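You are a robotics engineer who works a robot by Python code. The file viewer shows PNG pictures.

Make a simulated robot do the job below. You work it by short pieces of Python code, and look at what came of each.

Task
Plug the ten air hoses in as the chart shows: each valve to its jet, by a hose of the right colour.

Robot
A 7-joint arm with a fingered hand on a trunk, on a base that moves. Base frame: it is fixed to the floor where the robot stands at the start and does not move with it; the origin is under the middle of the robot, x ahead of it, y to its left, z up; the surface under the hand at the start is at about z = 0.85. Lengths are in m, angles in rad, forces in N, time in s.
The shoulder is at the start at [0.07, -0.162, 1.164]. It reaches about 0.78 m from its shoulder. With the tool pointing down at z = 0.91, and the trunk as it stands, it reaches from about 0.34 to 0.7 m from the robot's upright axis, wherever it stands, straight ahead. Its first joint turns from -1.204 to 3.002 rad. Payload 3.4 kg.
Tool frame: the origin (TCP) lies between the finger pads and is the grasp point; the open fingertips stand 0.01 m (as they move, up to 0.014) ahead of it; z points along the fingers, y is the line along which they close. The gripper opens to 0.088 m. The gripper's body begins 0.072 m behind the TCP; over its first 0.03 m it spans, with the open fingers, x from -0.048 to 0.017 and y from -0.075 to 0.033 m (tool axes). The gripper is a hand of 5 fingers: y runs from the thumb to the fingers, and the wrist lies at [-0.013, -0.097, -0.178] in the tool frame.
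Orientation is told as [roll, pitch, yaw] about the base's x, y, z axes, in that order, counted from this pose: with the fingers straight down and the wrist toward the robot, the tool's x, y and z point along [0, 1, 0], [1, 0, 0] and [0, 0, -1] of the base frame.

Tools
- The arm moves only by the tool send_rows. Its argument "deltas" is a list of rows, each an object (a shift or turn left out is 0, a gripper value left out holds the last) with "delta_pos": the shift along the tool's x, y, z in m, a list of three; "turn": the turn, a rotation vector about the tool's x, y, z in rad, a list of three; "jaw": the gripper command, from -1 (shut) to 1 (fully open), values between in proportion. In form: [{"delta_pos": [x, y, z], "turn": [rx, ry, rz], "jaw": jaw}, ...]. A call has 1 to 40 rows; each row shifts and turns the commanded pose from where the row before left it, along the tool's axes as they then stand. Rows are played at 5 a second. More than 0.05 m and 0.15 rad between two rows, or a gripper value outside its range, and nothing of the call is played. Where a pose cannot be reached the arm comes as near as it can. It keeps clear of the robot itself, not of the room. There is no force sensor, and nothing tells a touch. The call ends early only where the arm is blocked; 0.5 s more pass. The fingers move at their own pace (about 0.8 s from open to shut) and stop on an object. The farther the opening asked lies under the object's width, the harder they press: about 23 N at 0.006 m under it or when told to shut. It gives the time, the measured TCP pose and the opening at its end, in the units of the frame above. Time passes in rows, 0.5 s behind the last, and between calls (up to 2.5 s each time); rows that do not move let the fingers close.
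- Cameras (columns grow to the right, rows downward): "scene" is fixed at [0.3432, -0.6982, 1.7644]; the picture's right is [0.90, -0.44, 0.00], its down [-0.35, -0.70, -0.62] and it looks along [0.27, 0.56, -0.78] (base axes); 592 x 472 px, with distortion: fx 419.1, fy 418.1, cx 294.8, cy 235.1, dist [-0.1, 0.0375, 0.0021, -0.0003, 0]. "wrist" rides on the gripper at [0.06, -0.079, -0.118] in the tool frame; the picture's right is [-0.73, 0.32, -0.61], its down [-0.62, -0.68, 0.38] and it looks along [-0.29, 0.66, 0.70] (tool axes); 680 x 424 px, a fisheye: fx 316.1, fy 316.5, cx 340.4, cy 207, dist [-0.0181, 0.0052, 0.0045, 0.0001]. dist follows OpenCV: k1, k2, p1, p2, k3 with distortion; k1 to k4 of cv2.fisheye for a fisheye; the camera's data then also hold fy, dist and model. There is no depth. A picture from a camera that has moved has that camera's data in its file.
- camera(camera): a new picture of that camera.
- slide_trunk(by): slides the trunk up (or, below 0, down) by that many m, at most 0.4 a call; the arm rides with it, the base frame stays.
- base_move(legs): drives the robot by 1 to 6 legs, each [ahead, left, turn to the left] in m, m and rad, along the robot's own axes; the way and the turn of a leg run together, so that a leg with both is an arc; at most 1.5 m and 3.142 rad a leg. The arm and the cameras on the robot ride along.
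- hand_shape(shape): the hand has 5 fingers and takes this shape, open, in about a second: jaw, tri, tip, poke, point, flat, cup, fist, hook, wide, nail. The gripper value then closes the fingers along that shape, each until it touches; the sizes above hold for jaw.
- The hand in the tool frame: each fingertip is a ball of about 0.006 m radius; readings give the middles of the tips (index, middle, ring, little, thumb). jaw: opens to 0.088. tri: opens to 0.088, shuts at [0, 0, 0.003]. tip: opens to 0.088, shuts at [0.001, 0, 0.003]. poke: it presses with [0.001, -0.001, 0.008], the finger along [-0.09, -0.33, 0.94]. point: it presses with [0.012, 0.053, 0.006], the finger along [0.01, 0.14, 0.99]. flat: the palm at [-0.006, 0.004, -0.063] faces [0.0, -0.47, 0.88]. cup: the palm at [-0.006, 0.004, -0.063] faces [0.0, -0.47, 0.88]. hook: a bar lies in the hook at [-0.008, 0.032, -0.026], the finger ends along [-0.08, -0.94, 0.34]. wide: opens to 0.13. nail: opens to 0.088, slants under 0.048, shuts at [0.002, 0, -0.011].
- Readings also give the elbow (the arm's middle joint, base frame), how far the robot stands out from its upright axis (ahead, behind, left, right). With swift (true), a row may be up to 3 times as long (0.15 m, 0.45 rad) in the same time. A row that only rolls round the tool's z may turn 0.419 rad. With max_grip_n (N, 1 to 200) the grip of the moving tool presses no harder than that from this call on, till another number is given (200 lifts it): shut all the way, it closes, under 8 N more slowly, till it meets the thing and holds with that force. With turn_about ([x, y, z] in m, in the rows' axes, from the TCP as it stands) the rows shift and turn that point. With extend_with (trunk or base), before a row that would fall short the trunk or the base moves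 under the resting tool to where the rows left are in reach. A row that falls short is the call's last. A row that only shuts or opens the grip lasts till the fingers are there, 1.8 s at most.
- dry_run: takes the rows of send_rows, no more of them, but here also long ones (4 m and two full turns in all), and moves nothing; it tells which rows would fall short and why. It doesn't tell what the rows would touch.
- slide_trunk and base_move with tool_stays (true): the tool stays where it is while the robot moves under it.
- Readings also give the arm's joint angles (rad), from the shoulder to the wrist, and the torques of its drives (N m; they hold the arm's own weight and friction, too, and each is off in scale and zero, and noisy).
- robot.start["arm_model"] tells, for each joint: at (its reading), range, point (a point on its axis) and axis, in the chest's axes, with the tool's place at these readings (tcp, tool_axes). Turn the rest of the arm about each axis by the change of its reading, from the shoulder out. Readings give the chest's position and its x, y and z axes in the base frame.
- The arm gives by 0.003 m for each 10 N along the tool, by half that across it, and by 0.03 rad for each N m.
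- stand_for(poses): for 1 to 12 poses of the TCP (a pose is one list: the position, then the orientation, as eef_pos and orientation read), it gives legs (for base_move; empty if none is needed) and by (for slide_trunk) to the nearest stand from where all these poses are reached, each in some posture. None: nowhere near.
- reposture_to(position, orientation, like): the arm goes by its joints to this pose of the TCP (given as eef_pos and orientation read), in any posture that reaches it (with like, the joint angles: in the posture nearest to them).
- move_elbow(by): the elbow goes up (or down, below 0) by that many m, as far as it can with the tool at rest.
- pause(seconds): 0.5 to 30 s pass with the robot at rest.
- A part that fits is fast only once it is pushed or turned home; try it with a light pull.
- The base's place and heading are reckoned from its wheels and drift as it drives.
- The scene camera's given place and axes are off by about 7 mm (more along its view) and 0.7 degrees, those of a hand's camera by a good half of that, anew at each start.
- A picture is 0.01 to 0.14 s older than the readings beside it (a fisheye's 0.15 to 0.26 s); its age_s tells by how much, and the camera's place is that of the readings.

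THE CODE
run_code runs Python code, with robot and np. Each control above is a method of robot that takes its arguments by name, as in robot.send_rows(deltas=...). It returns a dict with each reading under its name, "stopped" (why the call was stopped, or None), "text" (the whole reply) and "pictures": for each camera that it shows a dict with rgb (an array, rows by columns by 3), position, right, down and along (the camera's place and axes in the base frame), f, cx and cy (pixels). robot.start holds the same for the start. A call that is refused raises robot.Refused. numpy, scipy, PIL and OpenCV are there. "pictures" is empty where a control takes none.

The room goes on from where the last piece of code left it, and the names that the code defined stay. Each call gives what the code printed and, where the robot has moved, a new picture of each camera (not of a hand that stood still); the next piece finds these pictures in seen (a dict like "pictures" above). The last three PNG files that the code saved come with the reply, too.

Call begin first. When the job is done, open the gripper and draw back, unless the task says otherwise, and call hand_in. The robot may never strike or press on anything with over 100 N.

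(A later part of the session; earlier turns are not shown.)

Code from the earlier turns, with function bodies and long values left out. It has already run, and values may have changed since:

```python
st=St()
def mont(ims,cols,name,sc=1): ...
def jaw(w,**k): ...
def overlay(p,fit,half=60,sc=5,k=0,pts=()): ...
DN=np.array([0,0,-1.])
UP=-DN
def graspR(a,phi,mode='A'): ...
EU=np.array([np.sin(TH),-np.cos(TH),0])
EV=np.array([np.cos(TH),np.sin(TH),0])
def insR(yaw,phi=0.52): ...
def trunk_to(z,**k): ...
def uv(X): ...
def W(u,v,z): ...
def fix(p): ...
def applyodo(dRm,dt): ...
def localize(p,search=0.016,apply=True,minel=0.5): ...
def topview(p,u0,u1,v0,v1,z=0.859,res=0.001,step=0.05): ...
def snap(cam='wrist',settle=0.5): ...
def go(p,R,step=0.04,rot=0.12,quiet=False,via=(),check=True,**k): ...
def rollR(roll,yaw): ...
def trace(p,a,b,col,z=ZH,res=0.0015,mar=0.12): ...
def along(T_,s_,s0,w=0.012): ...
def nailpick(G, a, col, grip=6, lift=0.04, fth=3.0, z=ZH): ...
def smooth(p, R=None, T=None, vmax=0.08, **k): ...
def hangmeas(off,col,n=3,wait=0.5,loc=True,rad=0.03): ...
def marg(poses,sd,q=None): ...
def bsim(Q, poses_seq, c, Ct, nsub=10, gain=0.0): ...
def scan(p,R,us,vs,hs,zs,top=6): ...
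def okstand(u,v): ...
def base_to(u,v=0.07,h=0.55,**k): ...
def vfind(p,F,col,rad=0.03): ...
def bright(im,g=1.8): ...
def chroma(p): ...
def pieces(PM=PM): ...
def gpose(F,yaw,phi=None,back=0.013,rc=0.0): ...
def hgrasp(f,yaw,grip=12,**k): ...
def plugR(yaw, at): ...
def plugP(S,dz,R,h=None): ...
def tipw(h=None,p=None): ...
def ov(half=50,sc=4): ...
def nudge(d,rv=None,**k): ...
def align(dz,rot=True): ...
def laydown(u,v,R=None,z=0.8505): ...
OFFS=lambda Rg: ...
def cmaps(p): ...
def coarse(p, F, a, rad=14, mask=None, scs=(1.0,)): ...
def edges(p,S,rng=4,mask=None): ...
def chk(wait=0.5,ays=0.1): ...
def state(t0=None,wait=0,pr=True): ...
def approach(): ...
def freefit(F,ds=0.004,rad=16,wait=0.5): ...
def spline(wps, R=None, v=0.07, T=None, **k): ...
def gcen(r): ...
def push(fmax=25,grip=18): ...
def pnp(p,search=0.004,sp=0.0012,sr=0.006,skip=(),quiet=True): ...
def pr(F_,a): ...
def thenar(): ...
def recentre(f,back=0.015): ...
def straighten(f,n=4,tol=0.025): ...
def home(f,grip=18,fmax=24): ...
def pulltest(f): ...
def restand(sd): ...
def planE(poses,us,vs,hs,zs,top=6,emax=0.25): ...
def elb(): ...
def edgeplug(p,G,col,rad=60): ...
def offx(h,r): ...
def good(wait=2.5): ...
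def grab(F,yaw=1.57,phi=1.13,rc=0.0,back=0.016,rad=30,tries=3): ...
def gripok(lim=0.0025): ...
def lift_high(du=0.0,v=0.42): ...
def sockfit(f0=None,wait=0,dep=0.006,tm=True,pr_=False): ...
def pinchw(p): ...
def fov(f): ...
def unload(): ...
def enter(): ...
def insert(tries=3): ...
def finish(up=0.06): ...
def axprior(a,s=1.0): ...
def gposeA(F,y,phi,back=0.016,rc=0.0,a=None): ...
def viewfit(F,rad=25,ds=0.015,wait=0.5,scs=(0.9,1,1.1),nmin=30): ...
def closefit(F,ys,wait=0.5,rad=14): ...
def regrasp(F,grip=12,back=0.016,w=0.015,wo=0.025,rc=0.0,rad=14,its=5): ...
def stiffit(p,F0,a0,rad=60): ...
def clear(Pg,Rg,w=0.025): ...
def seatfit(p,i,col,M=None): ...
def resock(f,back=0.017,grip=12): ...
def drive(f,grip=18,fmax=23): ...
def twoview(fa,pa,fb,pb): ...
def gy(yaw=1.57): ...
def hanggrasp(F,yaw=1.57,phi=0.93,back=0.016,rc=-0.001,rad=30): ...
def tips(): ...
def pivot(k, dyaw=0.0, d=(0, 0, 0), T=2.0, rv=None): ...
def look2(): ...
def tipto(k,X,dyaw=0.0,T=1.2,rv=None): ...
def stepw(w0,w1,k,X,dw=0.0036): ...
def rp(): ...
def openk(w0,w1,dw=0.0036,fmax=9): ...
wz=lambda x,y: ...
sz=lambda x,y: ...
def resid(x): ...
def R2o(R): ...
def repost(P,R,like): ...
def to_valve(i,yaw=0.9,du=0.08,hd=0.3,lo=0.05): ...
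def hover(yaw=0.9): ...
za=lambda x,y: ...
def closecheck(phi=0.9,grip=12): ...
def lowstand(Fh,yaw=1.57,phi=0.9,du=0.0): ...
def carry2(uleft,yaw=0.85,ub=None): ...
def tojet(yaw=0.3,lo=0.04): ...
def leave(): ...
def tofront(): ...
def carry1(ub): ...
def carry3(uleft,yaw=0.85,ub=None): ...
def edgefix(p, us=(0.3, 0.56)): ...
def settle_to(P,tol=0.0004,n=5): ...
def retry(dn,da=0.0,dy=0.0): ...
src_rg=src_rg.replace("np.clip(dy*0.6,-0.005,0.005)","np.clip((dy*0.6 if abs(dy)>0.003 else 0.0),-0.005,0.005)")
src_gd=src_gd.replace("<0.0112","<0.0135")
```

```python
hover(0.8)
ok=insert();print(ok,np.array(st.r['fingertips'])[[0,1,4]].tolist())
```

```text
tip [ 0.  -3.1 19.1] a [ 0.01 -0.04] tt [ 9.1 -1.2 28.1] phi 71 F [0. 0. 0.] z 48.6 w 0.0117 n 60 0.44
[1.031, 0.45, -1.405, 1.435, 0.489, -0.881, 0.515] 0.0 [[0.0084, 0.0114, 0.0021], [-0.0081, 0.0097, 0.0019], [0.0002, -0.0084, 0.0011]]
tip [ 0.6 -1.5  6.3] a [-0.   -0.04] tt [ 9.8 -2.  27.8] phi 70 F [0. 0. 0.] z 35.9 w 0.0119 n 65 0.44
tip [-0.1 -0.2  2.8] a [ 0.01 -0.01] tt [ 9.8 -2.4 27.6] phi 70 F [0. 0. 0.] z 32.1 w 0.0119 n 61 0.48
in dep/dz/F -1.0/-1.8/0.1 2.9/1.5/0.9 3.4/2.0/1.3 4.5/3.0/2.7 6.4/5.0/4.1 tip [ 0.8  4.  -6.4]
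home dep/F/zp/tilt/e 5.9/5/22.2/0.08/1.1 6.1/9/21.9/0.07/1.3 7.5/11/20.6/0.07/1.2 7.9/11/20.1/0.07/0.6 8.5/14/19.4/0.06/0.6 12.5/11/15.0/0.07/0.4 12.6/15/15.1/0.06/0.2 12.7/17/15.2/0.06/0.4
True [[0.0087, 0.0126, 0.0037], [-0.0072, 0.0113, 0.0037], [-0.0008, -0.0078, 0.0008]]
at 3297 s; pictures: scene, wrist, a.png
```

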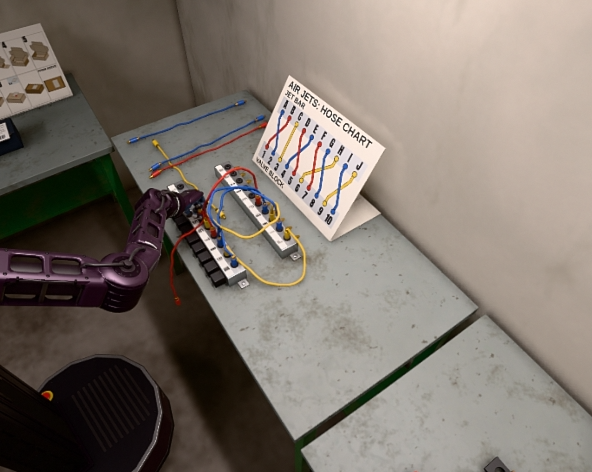

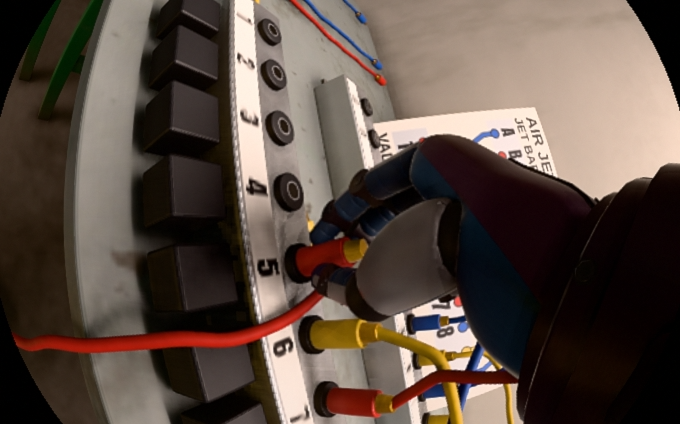

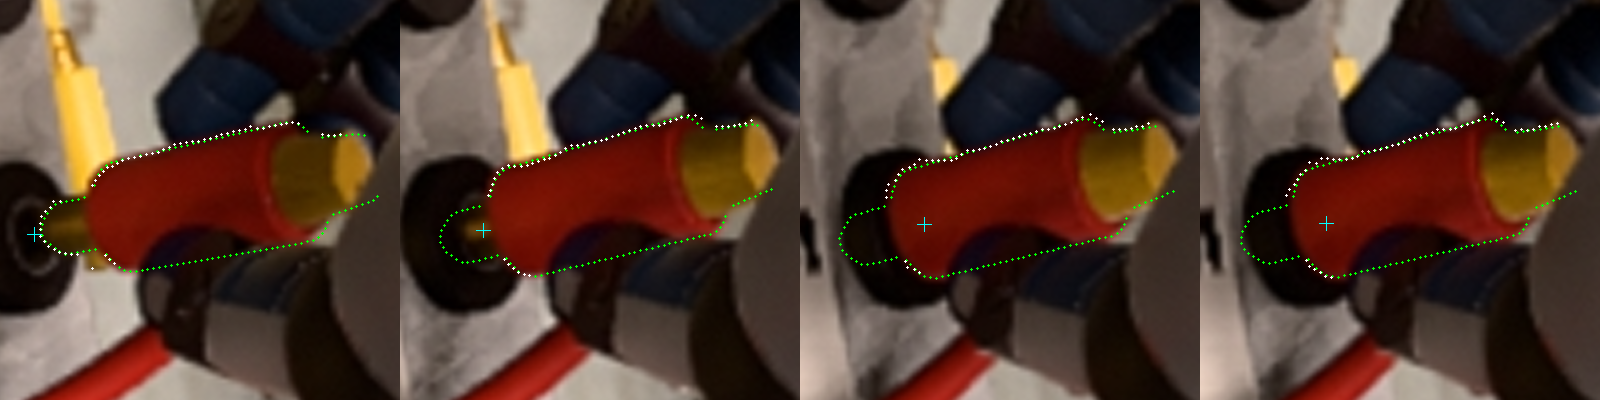

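```python
finish(0.04)
spline([st.p-EU*0.04+UP*0.02-EV*0.01,st.p-EU*0.11+UP*0.09-EV*0.02],T=3)
st.r=robot.hand_shape(shape='nail');jaw(0.018)
trunk_to(1.38);base_to(-0.28,-0.08,0.45);print(uv(st.p))
go(W(-0.33,0.55,1.08),rollR(0,1.4),step=0.03,rot=0.1)
p=snap();localize(p,search=0.015,minel=0.35)
ps=snap('scene',0)
mont([topview(p,-0.62,-0.1,0.33,0.9,res=0.0008),topview(ps,-0.62,-0.1,0.33,0.9,res=0.0008)],2,'a.png')
```

```text
pull -6.2 N, depth 13.1 -> 13.4
dep 12.9 axis [-0.028 -0.063] n 70 0.49 tcp [ 2.8 -3.  37.2]
base u,v,h [-0.279 -0.083  0.451] stop None
[-0.5326  0.4653  1.1212]
t 3318.5 uvz [-0.3296  0.55    1.0814] err [ 0.1 -0.4  1.4] w 0.0187 q [ 1.17  0.55 -1.16  0.97  1.66 -1.07 -0.87]
localize: only 0
at 3319 s; pictures: scene, wrist, b.png, a.png
```

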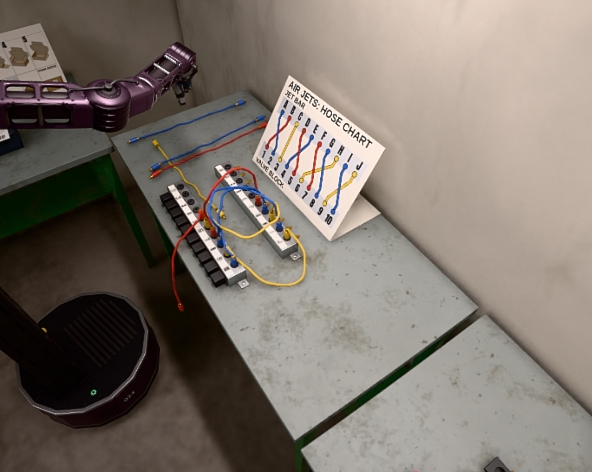

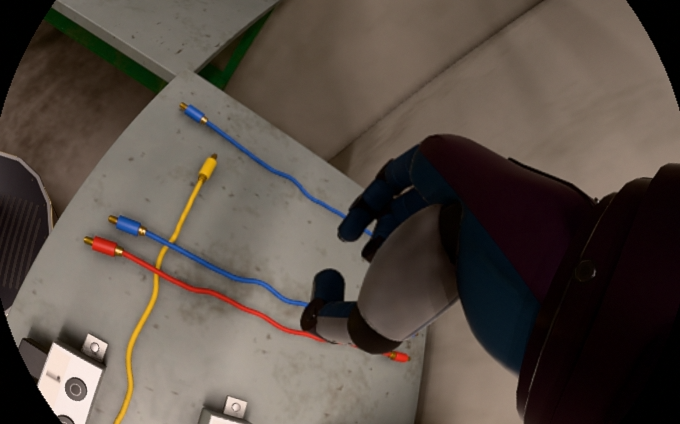

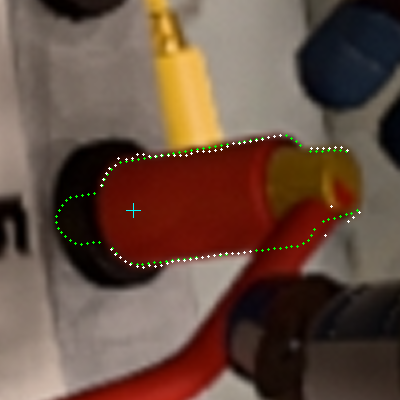

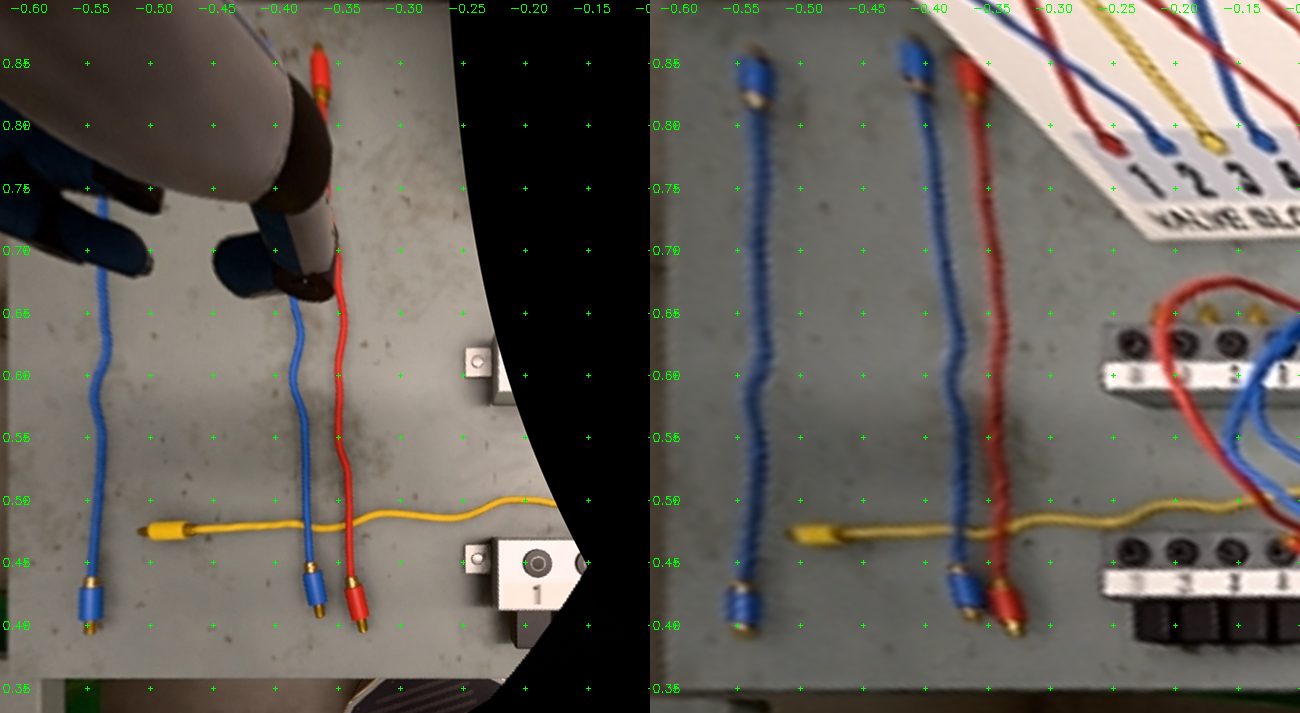

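```python
applyodo(np.eye(3),-EV*0.003);fix(p);st.col='b'
T_,s_=trace(p,(-0.372,0.448),(-0.385,0.59),'b',mar=0.02);G,d=along(T_,s_,0.07);a=-d;print(uv(G),uv(a))
go(G+UP*0.07,graspR(a,0,'B'),quiet=True)
nailpick(G,a,'b',lift=0.05)
smooth(st.p+UP*0.10-EU*0.025+EV*0.02,T=1.6);p=snap(settle=1)
```

```text
[-0.3765  0.5191  0.8545] [ 0.0005 -1.     -0.    ]
DRY: would fall short: row 1 (row 1: the arm is stretched; short by 0.028 m and 0.035 rad; the last pose is in reach with the trunk moved by -0.15 m; with extend_with the robot looks for a place from which the rows are in reach)
Traceback (most recent call last):
  File "code338", line 3, in <module>
    go(G+UP*0.07,graspR(a,0,'B'),quiet=True)
    ~~^^^^^^^^^^^^^^^^^^^^^^^^^^^^^^^^^^^^^^
  File "code28", line 10, in go
    print('DRY:',d['text'].split('\n')[0]); raise RuntimeError('unreachable')
                                            ^^^^^^^^^^^^^^^^^^^^^^^^^^^^^^^^^
RuntimeError: unreachable
at 3319 s; pictures: scene, wrist
```

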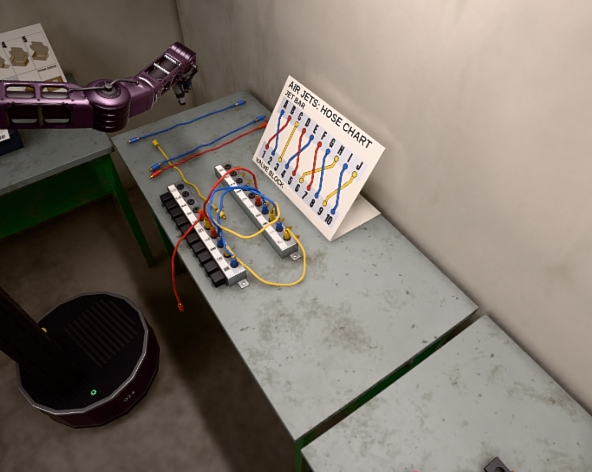

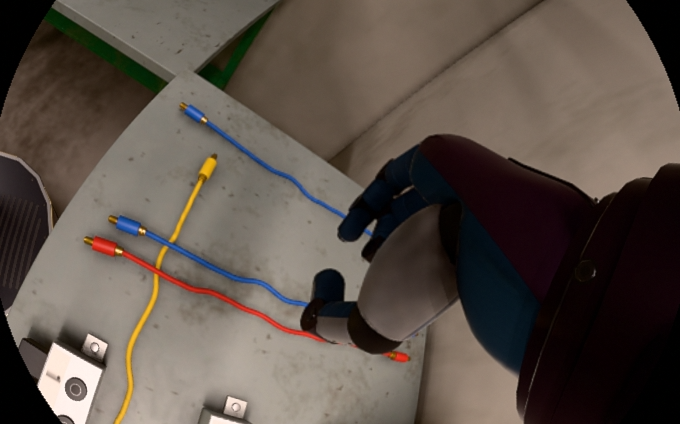

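```python
restand([-0.31,0.01,0.6,1.33]);print(st.r['joint angles'])
go(G+UP*0.09,graspR(a,0,'B'),quiet=True);p=snap();ve=edgefix(p,(-0.52,-0.42))
T_,s_=trace(p,(-0.372,0.448),(-0.378,0.55),'b',mar=0.02);print(T_[0],T_[-1])
nailpick(G,a,'b',lift=0.05)
smooth(st.p+UP*0.10-EU*0.025+EV*0.02,T=1.6);p=snap(settle=1)
```

```text
base u,v,h [-0.31   0.015  0.604] stop None
[1.063, 1.134, -1.147, 1.791, 1.59, -0.969, -0.398]
edge at 0.3512
[-0.3735  0.45  ] [-0.3785  0.549 ]
hose [-0.3782  0.5191  0.8545] [-0.0043 -1.      0.    ] 0.0064 48
dy -0.4 32
touch [(-1.0, 0.6), (-1.8, 1.1), (-2.6, 2.5), (-3.4, 3.7)] z 0.8465
w 0.0001 0.0001 [ 0.0082  0.0008 -0.0101  0.0017 -0.0127 -0.0116]
at 3344 s; pictures: scene, wrist, a.png
```

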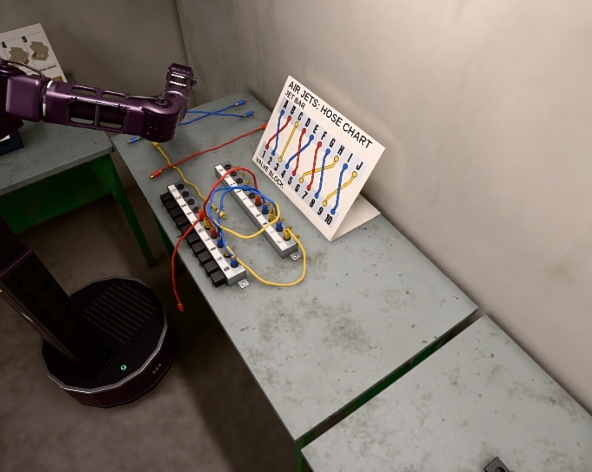

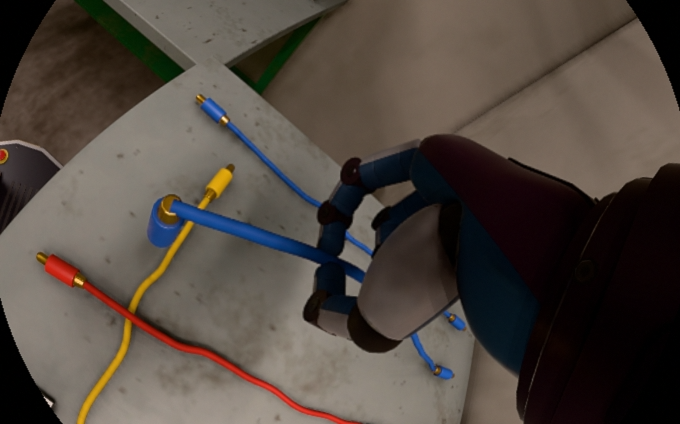

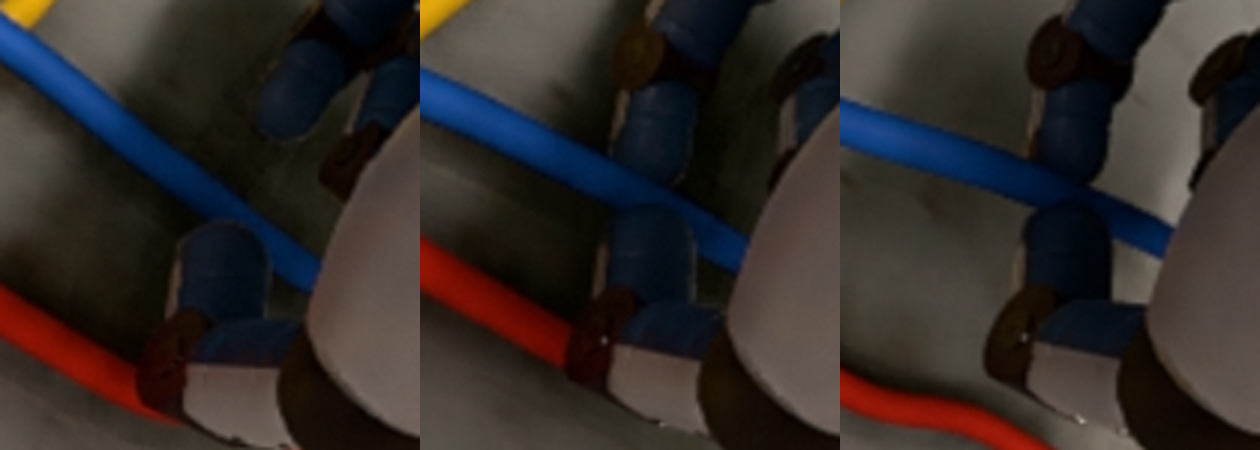

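```python
applyodo(np.eye(3),EV*0.004)
P=W(-0.415,0.386,0)
smooth(np.r_[P[:2],0.93],rollR(0,1.57),T=3);smooth(np.r_[P[:2],0.8505],T=2.2)
p=snap(settle=1.0);Fh=edgeplug(p,(-0.41,0.386),'b');edgefix(p,(-0.52,-0.45))
mont([bright(overlay(p,dict(F=Fh,a=DN),70,4),1.4)],1,'a.png')
```

```text
edge plug [-0.3882  0.3137  0.803 ] 0.57
edge at 0.3518
at 3351 s; pictures: scene, wrist, a.png
```

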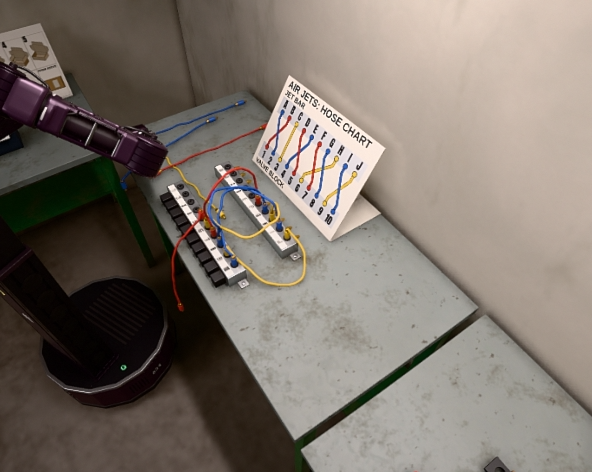

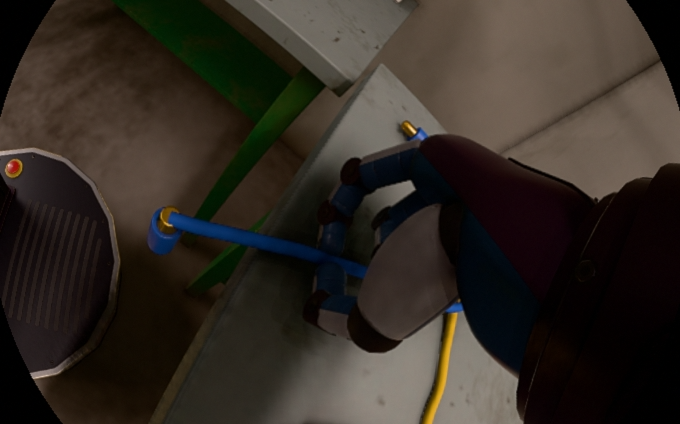

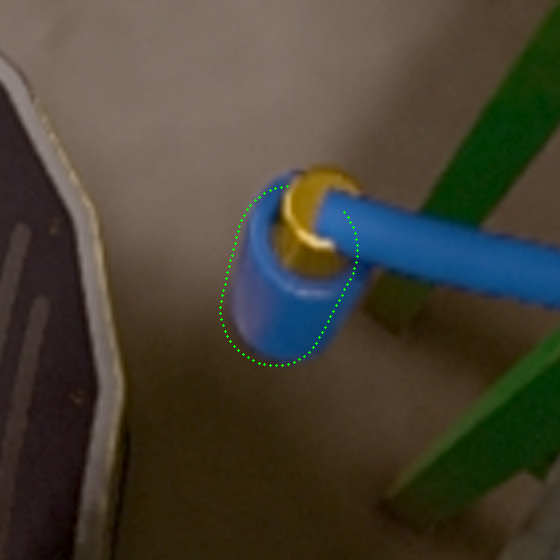

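```python
applyodo(np.eye(3),EV*0.002)
jaw(0.022);smooth(st.p+UP*0.05,T=1.6);p=snap(settle=1.0);Fh=edgeplug(p,(-0.39,0.386),'b')
st.ax=DN.copy();st.axs=0.01;st.tol=0.0007
st.r=robot.hand_shape(shape='tri');jaw(0.03)
base_to(-0.32,-0.09,0.4,tool_stays=True)
Pg,Rg=gpose(Fh,1.57,1.1);go(Pg+UP*0.11-EV*0.02,Rg,step=0.03,rot=0.1)
print(grab(Fh,1.57,1.1,rc=-0.0004,tries=1));print(st.r['fingertips'])
```

```text
edge plug [-0.3921  0.3174  0.803 ] 0.49
base u,v,h [-0.319 -0.095  0.398] stop None
t 3362.9 uvz [-0.3905  0.2963  0.9303] err [ 0.3 -1.6  1.5] w 0.0301 q [ 0.57  0.74 -1.33  2.1   0.25 -0.88  0.  ]
view [-0.3896  0.3179  0.8048] axis [ 0. -0. -1.] n 89 0.22 bias 0.31 sc 0.98
view [-0.3904  0.319   0.8032] axis [ 0.  0. -1.] n 73 0.14 bias 0.28 sc 0.82
tri [-0.3898  0.3183  0.8042] [ 0.  0. -1.] clear 1
view [-0.3896  0.3182  0.8044] axis [-0. -0. -1.] n 56 0.16 bias 0.38 sc 0.72
narrow err across -0.9 along 2.6 phi 63 axis [ 0.05  0.02 -1.  ] 66 0.28 0.24 0.89
   free y 2.2 98
narrow err across -2.1 along 2.0 phi 63 axis [ 0.09  0.06 -0.99] 71 0.34 0.34 0.77
   free y 2.8 99
narrow err across 2.0 along -0.7 phi 63 axis [ 0.07  0.03 -1.  ] 71 0.32 0.3 0.84
   free y -1.5 82
narrow err across 1.0 along -0.7 phi 63 axis [ 0.05  0.02 -1.  ] 71 0.3 0.22 0.88
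inhand tip [ 8.8 -2.6 28. ] ay -0.137 phi 75.9 back 14.6 off [ 1.9 -0.  -0.5] n 64 rms 0.23 w 0.008
inhand tip [ 9.1 -2.7 28.1] ay -0.122 phi 76.1 back 15.5 off [ 2.9  0.  -0.7] n 72 rms 0.31 w 0.0062
POOR off 2.0 3.0 dy 3.7 w 0.0062
False
[[0.008, 0.0104, 0.0034], [-0.0072, 0.0067, 0.0024], [-0.0206, -0.0036, -0.0551], [-0.031, -0.0056, -0.0593], [-0.0013, -0.0092, 0.0013]]
at 3396 s; pictures: scene, wrist, b.png, a.png
```

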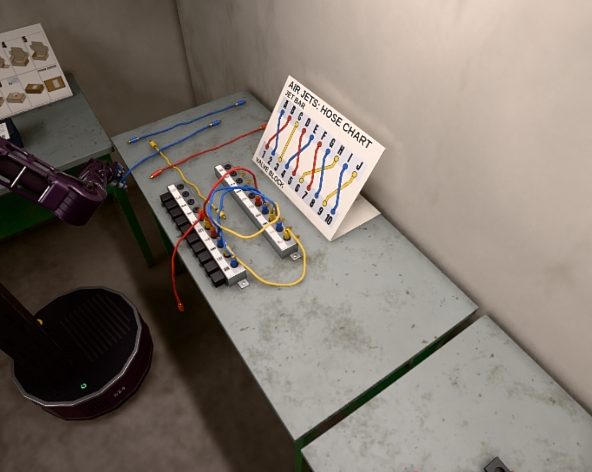

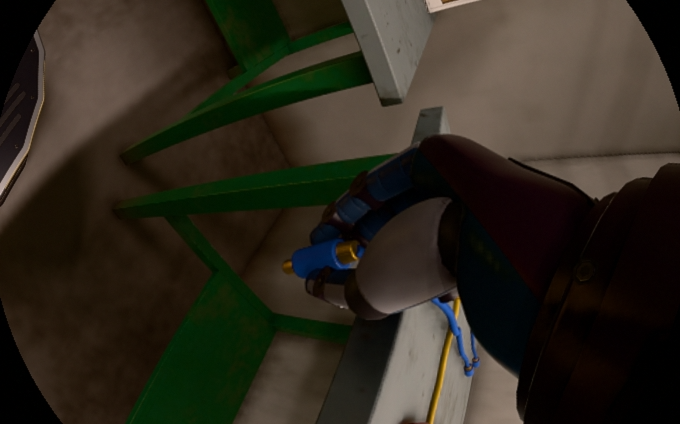

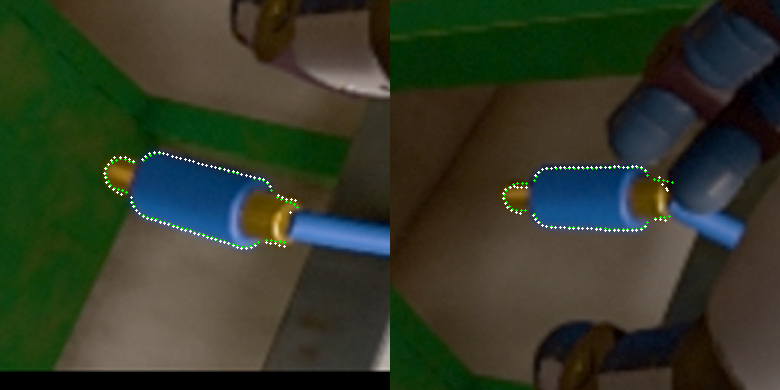

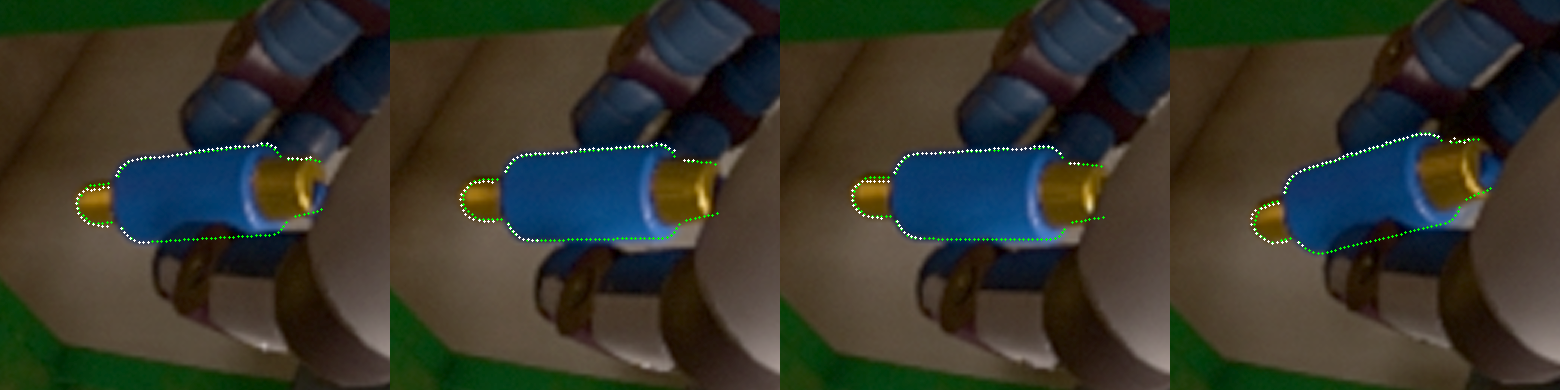

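```python
F=st.h['F'];jaw(0.025);smooth(st.p-EV*0.002,T=1.0);st.tol=0.0005
src_rg=src_rg.replace("st.tol+0.00025*it","st.tol+0.00015*it");exec(src_rg)
regrasp(F,rc=0.0005,back=0.016,its=7);print(good(),st.r['fingertips'],uv(st.p))
```

```text
narrow err across 1.8 along 4.2 phi 63 axis [ 0.11  0.08 -0.99] 83 0.36 0.44 0.85
   free y 6.5 98
narrow err across 2.9 along 1.1 phi 63 axis [ 0.03  0.01 -1.  ] 72 0.23 0.33 0.93
   free y -0.3 100
narrow err across 2.3 along 0.7 phi 63 axis [ 0.05  0.02 -1.  ] 74 0.34 0.31 0.89
   free y 2.1 101
narrow err across 1.6 along 0.5 phi 63 axis [ 0.06  0.03 -1.  ] 69 0.27 0.28 0.83
   free y -0.8 86
narrow err across 0.2 along -0.0 phi 63 axis [ 0.06  0.03 -1.  ] 62 0.22 0.35 0.77
inhand tip [10.1 -1.2 30. ] ay -0.11 phi 69.4 back 16.4 off [-0.1 -0.   0. ] n 67 rms 0.25 w 0.0055
inhand tip [10.  -1.2 30. ] ay -0.109 phi 69.6 back 16.3 off [-0. -0.  0.] n 67 rms 0.3 w 0.0055
GOOD off -0.1 -0.0 dy 1.7 w 0.0055
(True, np.float64(-4.480266825052902e-05), np.float64(0.0017000000000000001)) [[0.008, 0.0117, 0.0047], [-0.0068, 0.01, 0.0028], [-0.0214, -0.0037, -0.0558], [-0.0314, -0.0057, -0.0601], [-0.0003, -0.0089, 0.0028]] [-0.3936  0.3112  0.8155]
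at 3427 s; pictures: scene, wrist, a.png
```

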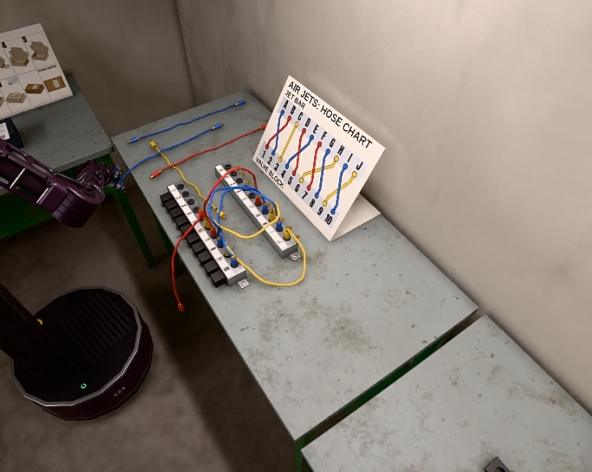

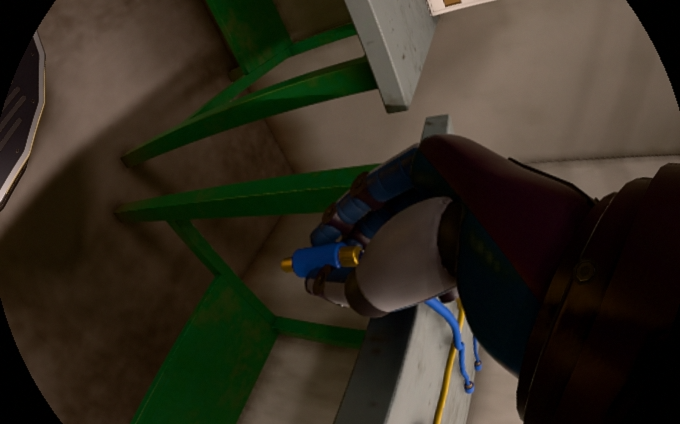

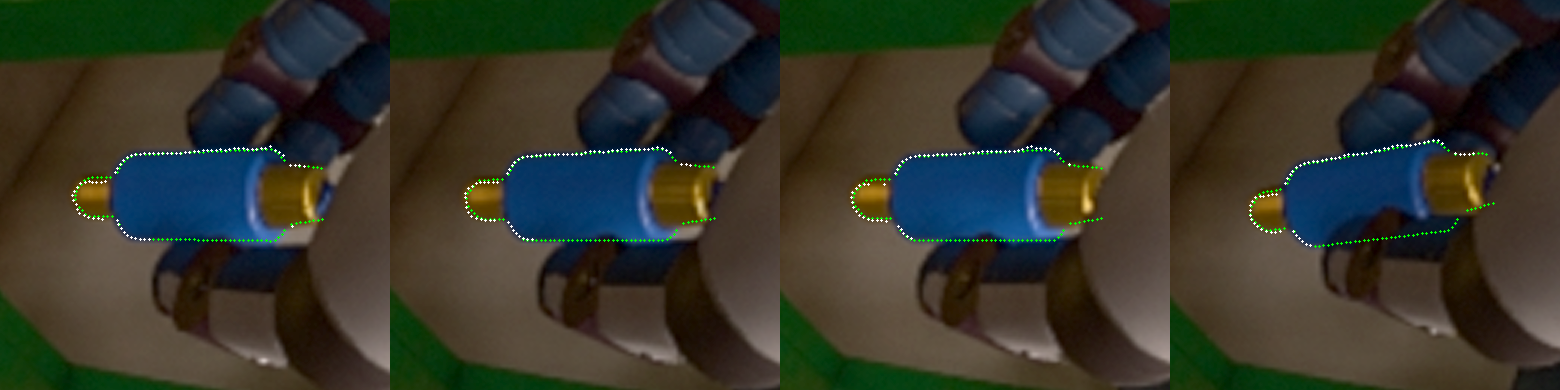

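```python
import linecache,re
def src(name):
    best=None
    for k in sorted([k for k in linecache.cache if str(k).startswith('code')],key=lambda s:int(re.sub(r'\D','',s) or 0)):
        L=linecache.cache[k][2]
        for i,l in enumerate(L):
            if l.startswith('def %s('%name):
                j=i+1
                while j<len(L) and (L[j].startswith(' ') or not L[j].strip()): j+=1
                best=(k,''.join(L[i:j]))
    print(best[0] if best else None); print(best[1] if best else '')
for n in ['good','insert','drive','gripok','chk','state']: src(n)
lift_high(); good()
```

```text
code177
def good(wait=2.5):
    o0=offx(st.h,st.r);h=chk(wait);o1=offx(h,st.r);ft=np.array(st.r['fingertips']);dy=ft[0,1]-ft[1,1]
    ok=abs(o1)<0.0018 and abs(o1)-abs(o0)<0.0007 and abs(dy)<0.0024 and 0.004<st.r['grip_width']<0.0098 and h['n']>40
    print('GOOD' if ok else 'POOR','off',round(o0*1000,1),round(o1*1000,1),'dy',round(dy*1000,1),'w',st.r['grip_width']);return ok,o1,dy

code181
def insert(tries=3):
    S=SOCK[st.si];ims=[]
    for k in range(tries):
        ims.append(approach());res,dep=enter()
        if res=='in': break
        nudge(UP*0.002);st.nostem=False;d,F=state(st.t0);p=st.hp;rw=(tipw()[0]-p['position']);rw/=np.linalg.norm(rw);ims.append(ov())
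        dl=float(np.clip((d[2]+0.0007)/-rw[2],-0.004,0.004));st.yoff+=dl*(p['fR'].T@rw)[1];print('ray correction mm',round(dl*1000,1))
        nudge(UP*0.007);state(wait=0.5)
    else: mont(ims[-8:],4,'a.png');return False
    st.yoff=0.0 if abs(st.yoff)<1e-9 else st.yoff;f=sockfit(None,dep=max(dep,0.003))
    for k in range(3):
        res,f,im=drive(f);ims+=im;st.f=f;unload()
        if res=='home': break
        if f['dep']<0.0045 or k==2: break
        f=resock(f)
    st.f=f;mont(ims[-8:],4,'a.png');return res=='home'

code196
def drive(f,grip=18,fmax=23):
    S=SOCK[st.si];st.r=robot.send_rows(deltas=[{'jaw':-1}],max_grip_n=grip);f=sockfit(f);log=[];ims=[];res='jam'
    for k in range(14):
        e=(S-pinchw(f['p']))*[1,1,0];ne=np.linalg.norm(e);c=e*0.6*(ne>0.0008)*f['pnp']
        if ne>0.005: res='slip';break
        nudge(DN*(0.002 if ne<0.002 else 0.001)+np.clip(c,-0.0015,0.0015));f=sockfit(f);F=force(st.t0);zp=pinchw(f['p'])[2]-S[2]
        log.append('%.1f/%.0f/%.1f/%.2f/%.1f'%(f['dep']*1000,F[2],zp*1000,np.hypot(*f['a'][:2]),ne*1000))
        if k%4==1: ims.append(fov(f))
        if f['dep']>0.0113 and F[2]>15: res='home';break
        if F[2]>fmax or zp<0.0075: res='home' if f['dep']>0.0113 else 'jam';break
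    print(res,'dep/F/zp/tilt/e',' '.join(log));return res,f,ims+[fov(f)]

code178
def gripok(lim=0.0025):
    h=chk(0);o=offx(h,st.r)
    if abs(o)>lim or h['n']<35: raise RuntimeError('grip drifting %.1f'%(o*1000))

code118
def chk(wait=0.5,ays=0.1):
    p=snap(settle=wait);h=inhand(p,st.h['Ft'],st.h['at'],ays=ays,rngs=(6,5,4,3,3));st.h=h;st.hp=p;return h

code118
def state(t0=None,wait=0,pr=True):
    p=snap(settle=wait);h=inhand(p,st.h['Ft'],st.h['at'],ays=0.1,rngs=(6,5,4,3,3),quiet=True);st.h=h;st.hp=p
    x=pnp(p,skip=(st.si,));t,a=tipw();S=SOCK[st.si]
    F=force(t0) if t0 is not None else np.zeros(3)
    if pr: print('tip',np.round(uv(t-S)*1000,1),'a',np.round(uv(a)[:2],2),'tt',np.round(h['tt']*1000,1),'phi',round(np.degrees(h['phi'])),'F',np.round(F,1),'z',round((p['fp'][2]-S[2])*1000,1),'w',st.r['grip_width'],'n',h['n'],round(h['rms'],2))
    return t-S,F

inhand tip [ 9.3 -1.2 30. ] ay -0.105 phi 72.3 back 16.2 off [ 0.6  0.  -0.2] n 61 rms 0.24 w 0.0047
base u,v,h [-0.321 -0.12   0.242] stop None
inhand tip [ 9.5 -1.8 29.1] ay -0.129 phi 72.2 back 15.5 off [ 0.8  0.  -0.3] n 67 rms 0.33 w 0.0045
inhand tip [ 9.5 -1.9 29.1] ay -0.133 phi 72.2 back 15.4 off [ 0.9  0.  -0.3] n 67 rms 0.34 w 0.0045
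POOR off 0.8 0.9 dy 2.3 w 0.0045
at 3443 s; pictures: scene, wrist
```

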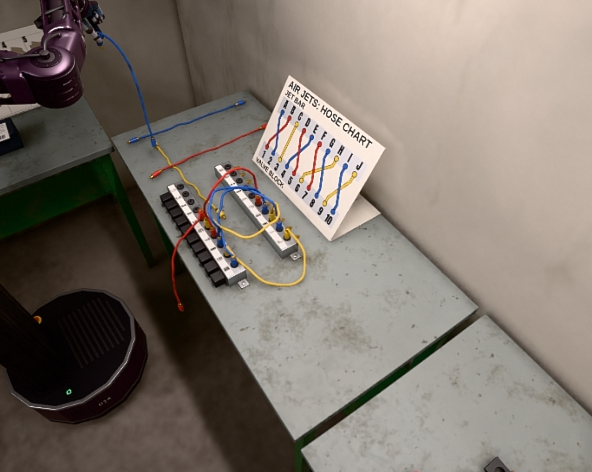

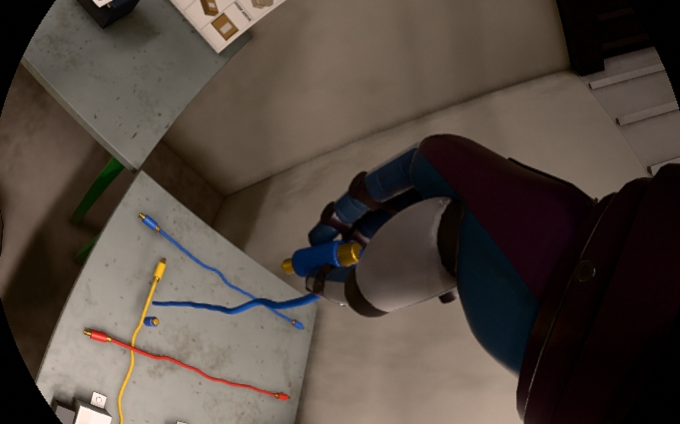

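```python
good(4);good(4);print(np.array(st.r['fingertips'])[[0,1,4]].tolist(),st.r['grip_width']);mont([ov(70,5)],1,'a.png')
```

```text
inhand tip [ 9.5 -1.9 29.1] ay -0.132 phi 72.5 back 15.5 off [ 1.   0.1 -0.3] n 67 rms 0.35 w 0.0045
POOR off 0.9 1.0 dy 2.3 w 0.0045
inhand tip [ 9.6 -2.  28.9] ay -0.138 phi 72.2 back 15.3 off [ 1.   0.  -0.3] n 68 rms 0.32 w 0.0045
POOR off 1.0 1.1 dy 2.3 w 0.0045
[[0.0088, 0.0115, 0.0046], [-0.0071, 0.0092, 0.0025], [-0.0003, -0.0089, 0.0028]] 0.0045
at 3456 s; pictures: scene, wrist, a.png
```

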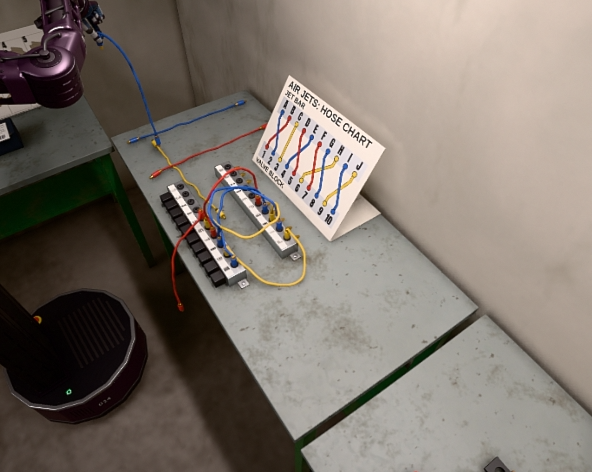

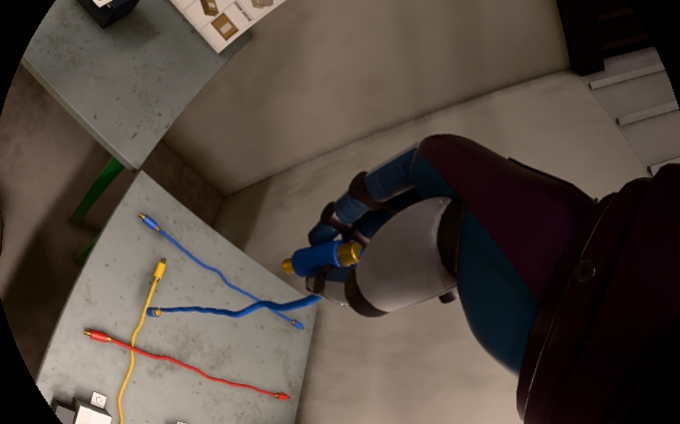

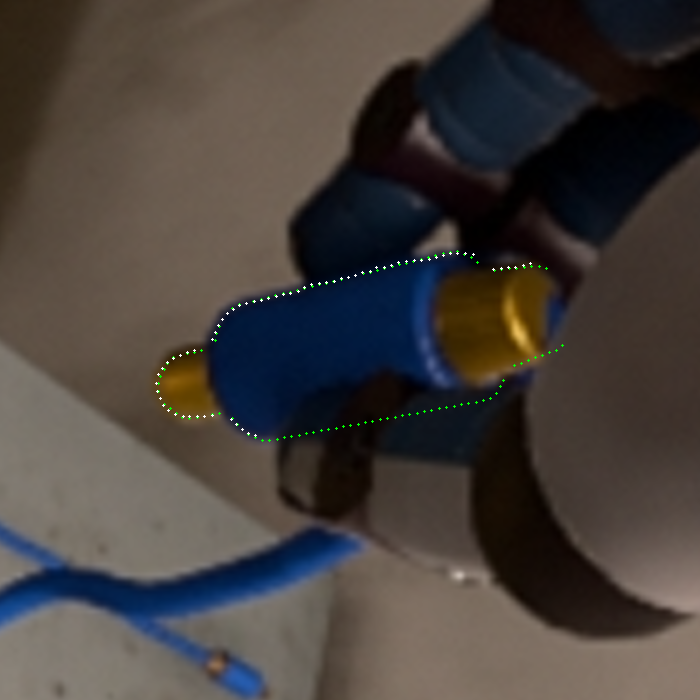

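```python
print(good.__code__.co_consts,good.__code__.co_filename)
for n in ['grab','regrasp','hanggrasp','offx','closecheck','jaw','retry','gpose','edgeplug']: src(n)
print(st.r['text'][:1500])
```

```text
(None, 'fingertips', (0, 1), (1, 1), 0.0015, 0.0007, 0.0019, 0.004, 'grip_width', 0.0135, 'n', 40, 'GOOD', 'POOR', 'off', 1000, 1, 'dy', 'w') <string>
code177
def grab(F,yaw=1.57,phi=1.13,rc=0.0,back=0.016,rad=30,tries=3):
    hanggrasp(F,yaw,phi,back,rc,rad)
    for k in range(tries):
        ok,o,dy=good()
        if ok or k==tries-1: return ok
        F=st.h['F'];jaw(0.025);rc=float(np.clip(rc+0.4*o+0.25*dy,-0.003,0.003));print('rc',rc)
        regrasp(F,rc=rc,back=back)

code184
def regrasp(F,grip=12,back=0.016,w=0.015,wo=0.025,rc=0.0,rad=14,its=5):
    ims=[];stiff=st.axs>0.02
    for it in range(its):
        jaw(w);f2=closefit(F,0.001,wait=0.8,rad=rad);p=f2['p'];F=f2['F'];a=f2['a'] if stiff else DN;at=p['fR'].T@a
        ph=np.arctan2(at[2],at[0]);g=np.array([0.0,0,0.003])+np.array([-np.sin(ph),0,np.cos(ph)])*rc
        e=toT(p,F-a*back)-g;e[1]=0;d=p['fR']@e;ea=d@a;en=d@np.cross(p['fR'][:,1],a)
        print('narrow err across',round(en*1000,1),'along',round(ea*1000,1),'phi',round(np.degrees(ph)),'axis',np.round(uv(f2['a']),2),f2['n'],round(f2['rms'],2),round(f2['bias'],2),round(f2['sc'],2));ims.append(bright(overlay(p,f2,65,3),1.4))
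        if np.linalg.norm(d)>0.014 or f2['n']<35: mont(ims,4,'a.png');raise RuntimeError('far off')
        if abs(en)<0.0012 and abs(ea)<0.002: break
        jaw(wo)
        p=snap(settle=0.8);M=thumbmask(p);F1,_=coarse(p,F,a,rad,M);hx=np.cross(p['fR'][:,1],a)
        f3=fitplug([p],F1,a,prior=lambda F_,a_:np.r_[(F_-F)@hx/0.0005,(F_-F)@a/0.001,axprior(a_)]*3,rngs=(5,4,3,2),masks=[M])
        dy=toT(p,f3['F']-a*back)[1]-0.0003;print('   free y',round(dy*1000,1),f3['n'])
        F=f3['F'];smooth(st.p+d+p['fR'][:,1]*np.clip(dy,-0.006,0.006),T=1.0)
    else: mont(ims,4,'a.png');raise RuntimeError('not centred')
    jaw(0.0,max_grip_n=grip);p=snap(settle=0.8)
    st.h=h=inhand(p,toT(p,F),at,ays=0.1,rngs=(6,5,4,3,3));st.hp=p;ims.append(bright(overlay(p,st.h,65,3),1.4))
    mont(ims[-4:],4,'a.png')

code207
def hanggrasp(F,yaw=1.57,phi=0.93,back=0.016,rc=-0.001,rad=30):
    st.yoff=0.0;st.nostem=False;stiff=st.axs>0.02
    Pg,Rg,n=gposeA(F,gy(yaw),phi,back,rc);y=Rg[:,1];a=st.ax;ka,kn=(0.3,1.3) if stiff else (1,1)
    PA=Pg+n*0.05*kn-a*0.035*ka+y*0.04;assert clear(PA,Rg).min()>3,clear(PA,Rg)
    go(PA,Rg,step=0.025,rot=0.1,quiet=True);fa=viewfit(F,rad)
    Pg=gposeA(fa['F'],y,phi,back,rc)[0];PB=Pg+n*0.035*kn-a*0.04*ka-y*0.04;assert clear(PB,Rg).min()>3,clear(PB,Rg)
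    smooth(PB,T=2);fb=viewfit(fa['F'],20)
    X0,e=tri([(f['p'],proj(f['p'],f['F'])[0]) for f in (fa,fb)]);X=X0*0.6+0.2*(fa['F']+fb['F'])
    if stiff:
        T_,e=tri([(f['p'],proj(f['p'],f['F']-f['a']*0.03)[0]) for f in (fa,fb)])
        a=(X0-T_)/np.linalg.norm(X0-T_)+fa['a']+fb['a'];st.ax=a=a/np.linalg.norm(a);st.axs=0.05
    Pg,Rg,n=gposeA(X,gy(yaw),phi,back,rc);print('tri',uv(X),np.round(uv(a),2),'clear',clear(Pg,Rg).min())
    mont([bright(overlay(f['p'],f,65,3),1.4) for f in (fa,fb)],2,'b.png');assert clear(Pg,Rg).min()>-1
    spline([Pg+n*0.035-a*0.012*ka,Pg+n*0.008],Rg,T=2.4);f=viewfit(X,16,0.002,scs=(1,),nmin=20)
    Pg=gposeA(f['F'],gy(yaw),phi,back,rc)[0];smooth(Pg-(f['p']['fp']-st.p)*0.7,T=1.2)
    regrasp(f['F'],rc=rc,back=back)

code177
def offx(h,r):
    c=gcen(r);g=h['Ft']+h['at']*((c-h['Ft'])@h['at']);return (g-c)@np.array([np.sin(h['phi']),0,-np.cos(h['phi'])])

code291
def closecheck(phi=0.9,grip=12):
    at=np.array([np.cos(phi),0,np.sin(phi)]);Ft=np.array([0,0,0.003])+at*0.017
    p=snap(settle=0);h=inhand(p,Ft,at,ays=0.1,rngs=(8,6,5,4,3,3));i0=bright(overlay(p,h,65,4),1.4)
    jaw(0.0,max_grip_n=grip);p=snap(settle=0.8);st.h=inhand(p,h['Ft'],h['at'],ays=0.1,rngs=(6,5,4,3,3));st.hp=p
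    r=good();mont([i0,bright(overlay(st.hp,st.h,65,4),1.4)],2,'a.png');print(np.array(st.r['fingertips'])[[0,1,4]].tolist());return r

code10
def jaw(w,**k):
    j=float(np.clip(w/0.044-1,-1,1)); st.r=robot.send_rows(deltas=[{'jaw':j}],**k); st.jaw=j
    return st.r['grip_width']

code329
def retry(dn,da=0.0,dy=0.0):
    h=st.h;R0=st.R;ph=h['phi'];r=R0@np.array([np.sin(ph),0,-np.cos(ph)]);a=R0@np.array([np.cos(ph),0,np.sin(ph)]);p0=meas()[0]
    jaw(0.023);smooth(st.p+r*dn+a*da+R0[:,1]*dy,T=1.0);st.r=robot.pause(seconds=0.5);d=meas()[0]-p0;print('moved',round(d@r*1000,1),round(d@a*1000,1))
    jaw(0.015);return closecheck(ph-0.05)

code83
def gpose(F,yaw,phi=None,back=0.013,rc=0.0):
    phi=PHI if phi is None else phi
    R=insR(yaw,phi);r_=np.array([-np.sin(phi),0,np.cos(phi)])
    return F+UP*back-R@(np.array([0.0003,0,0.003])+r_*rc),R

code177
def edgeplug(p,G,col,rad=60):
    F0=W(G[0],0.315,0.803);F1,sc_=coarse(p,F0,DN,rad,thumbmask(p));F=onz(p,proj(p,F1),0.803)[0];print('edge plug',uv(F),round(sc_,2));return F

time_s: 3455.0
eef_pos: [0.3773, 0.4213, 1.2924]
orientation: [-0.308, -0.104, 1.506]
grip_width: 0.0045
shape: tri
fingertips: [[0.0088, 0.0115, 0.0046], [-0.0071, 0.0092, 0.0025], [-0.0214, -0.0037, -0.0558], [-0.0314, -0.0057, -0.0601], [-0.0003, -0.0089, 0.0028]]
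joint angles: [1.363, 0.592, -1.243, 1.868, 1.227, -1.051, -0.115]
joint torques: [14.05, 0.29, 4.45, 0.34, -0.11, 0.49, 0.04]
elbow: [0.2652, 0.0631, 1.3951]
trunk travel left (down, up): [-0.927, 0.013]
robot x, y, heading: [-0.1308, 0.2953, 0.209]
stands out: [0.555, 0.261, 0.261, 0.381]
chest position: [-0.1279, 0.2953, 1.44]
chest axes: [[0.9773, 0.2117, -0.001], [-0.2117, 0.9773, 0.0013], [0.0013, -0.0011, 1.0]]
at 3456 s; pictures: none, as the robot has not moved
```

```python
ks=sorted([k for k in linecache.cache if str(k).startswith('code')],key=lambda s:int(re.sub(r'\D','',s) or 0))
print(len(ks),ks[:3],ks[-3:])
import collections
C=collections.defaultdict(list)
for k in ks:
    t=''.join(linecache.cache[k][2])
    for m in re.finditer(r'jaw\((0\.0[01]?\d*|0)(,[^)]*)?\)',t):
        w=float(m.group(1))
        if w<0.012: C[m.group(0)].append(k[4:])
    for m in re.finditer(r"'jaw':-1\}\],max_grip_n=[\w.]+",t): C[m.group(0)].append(k[4:])
for a,b in C.items(): print(a,b)
```

```text
348 ['code0', 'code1', 'code2'] ['code345', 'code346', 'code347']
jaw(0.0) ['16', '23']
jaw(0.0,max_grip_n=12) ['25', '33', '181']
jaw(0.0,max_grip_n=200) ['31']
jaw(0.0,max_grip_n=grip) ['39', '44', '65', '79', '84', '109', '113', '130', '154', '184', '196', '291']
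jaw(0.0,max_grip_n=5) ['53', '201', '211']
'jaw':-1}],max_grip_n=20 ['98']
'jaw':-1}],max_grip_n=grip ['118', '136', '156', '181', '196']
jaw(0.0,max_grip_n=14) ['155', '158']
'jaw':-1}],max_grip_n=10 ['167']
'jaw':-1}],max_grip_n=14 ['181', '304']
jaw(0.0,max_grip_n=7) ['242']
jaw(0.0,max_grip_n=11) ['243']
at 3456 s; pictures: none, as the robot has not moved
```

```python
print(uv(st.p))
smooth(W(st.p@EU,0.49,1.22),T=2.4);good(0.5)
print(jaw(0.0033,max_grip_n=16));good(0.5);print(np.array(st.r['fingertips'])[[0,1,4]].tolist())
good(3);print(np.array(st.r['fingertips'])[[0,1,4]].tolist());mont([ov(70,5)],1,'a.png')
```

```text
[-0.3936  0.4     1.29  ]
inhand tip [ 9.2 -1.7 29.4] ay -0.124 phi 73.5 back 15.6 off [ 1.1  0.  -0.3] n 67 rms 0.36 w 0.0044
POOR off 1.1 1.1 dy 2.3 w 0.0044
0.004
inhand tip [ 9.8 -2.4 29.7] ay -0.131 phi 70.5 back 16.4 off [ 1.1  0.  -0.4] n 73 rms 0.31 w 0.0036
POOR off 2.1 1.2 dy 2.6 w 0.0036
[[0.0086, 0.0113, 0.0041], [-0.0081, 0.0087, 0.0038], [-0.0019, -0.0094, 0.0027]]
inhand tip [10.6 -2.1 29.6] ay -0.088 phi 69.5 back 15.5 off [ 0.9  0.1 -0.3] n 68 rms 0.4 w 0.0011
POOR off 1.2 1.0 dy 2.5 w 0.0011
[[0.0086, 0.0113, 0.0041], [-0.0067, 0.0088, 0.0039], [-0.0011, -0.0115, 0.004]]
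at 3468 s; pictures: scene, wrist, a.png
```

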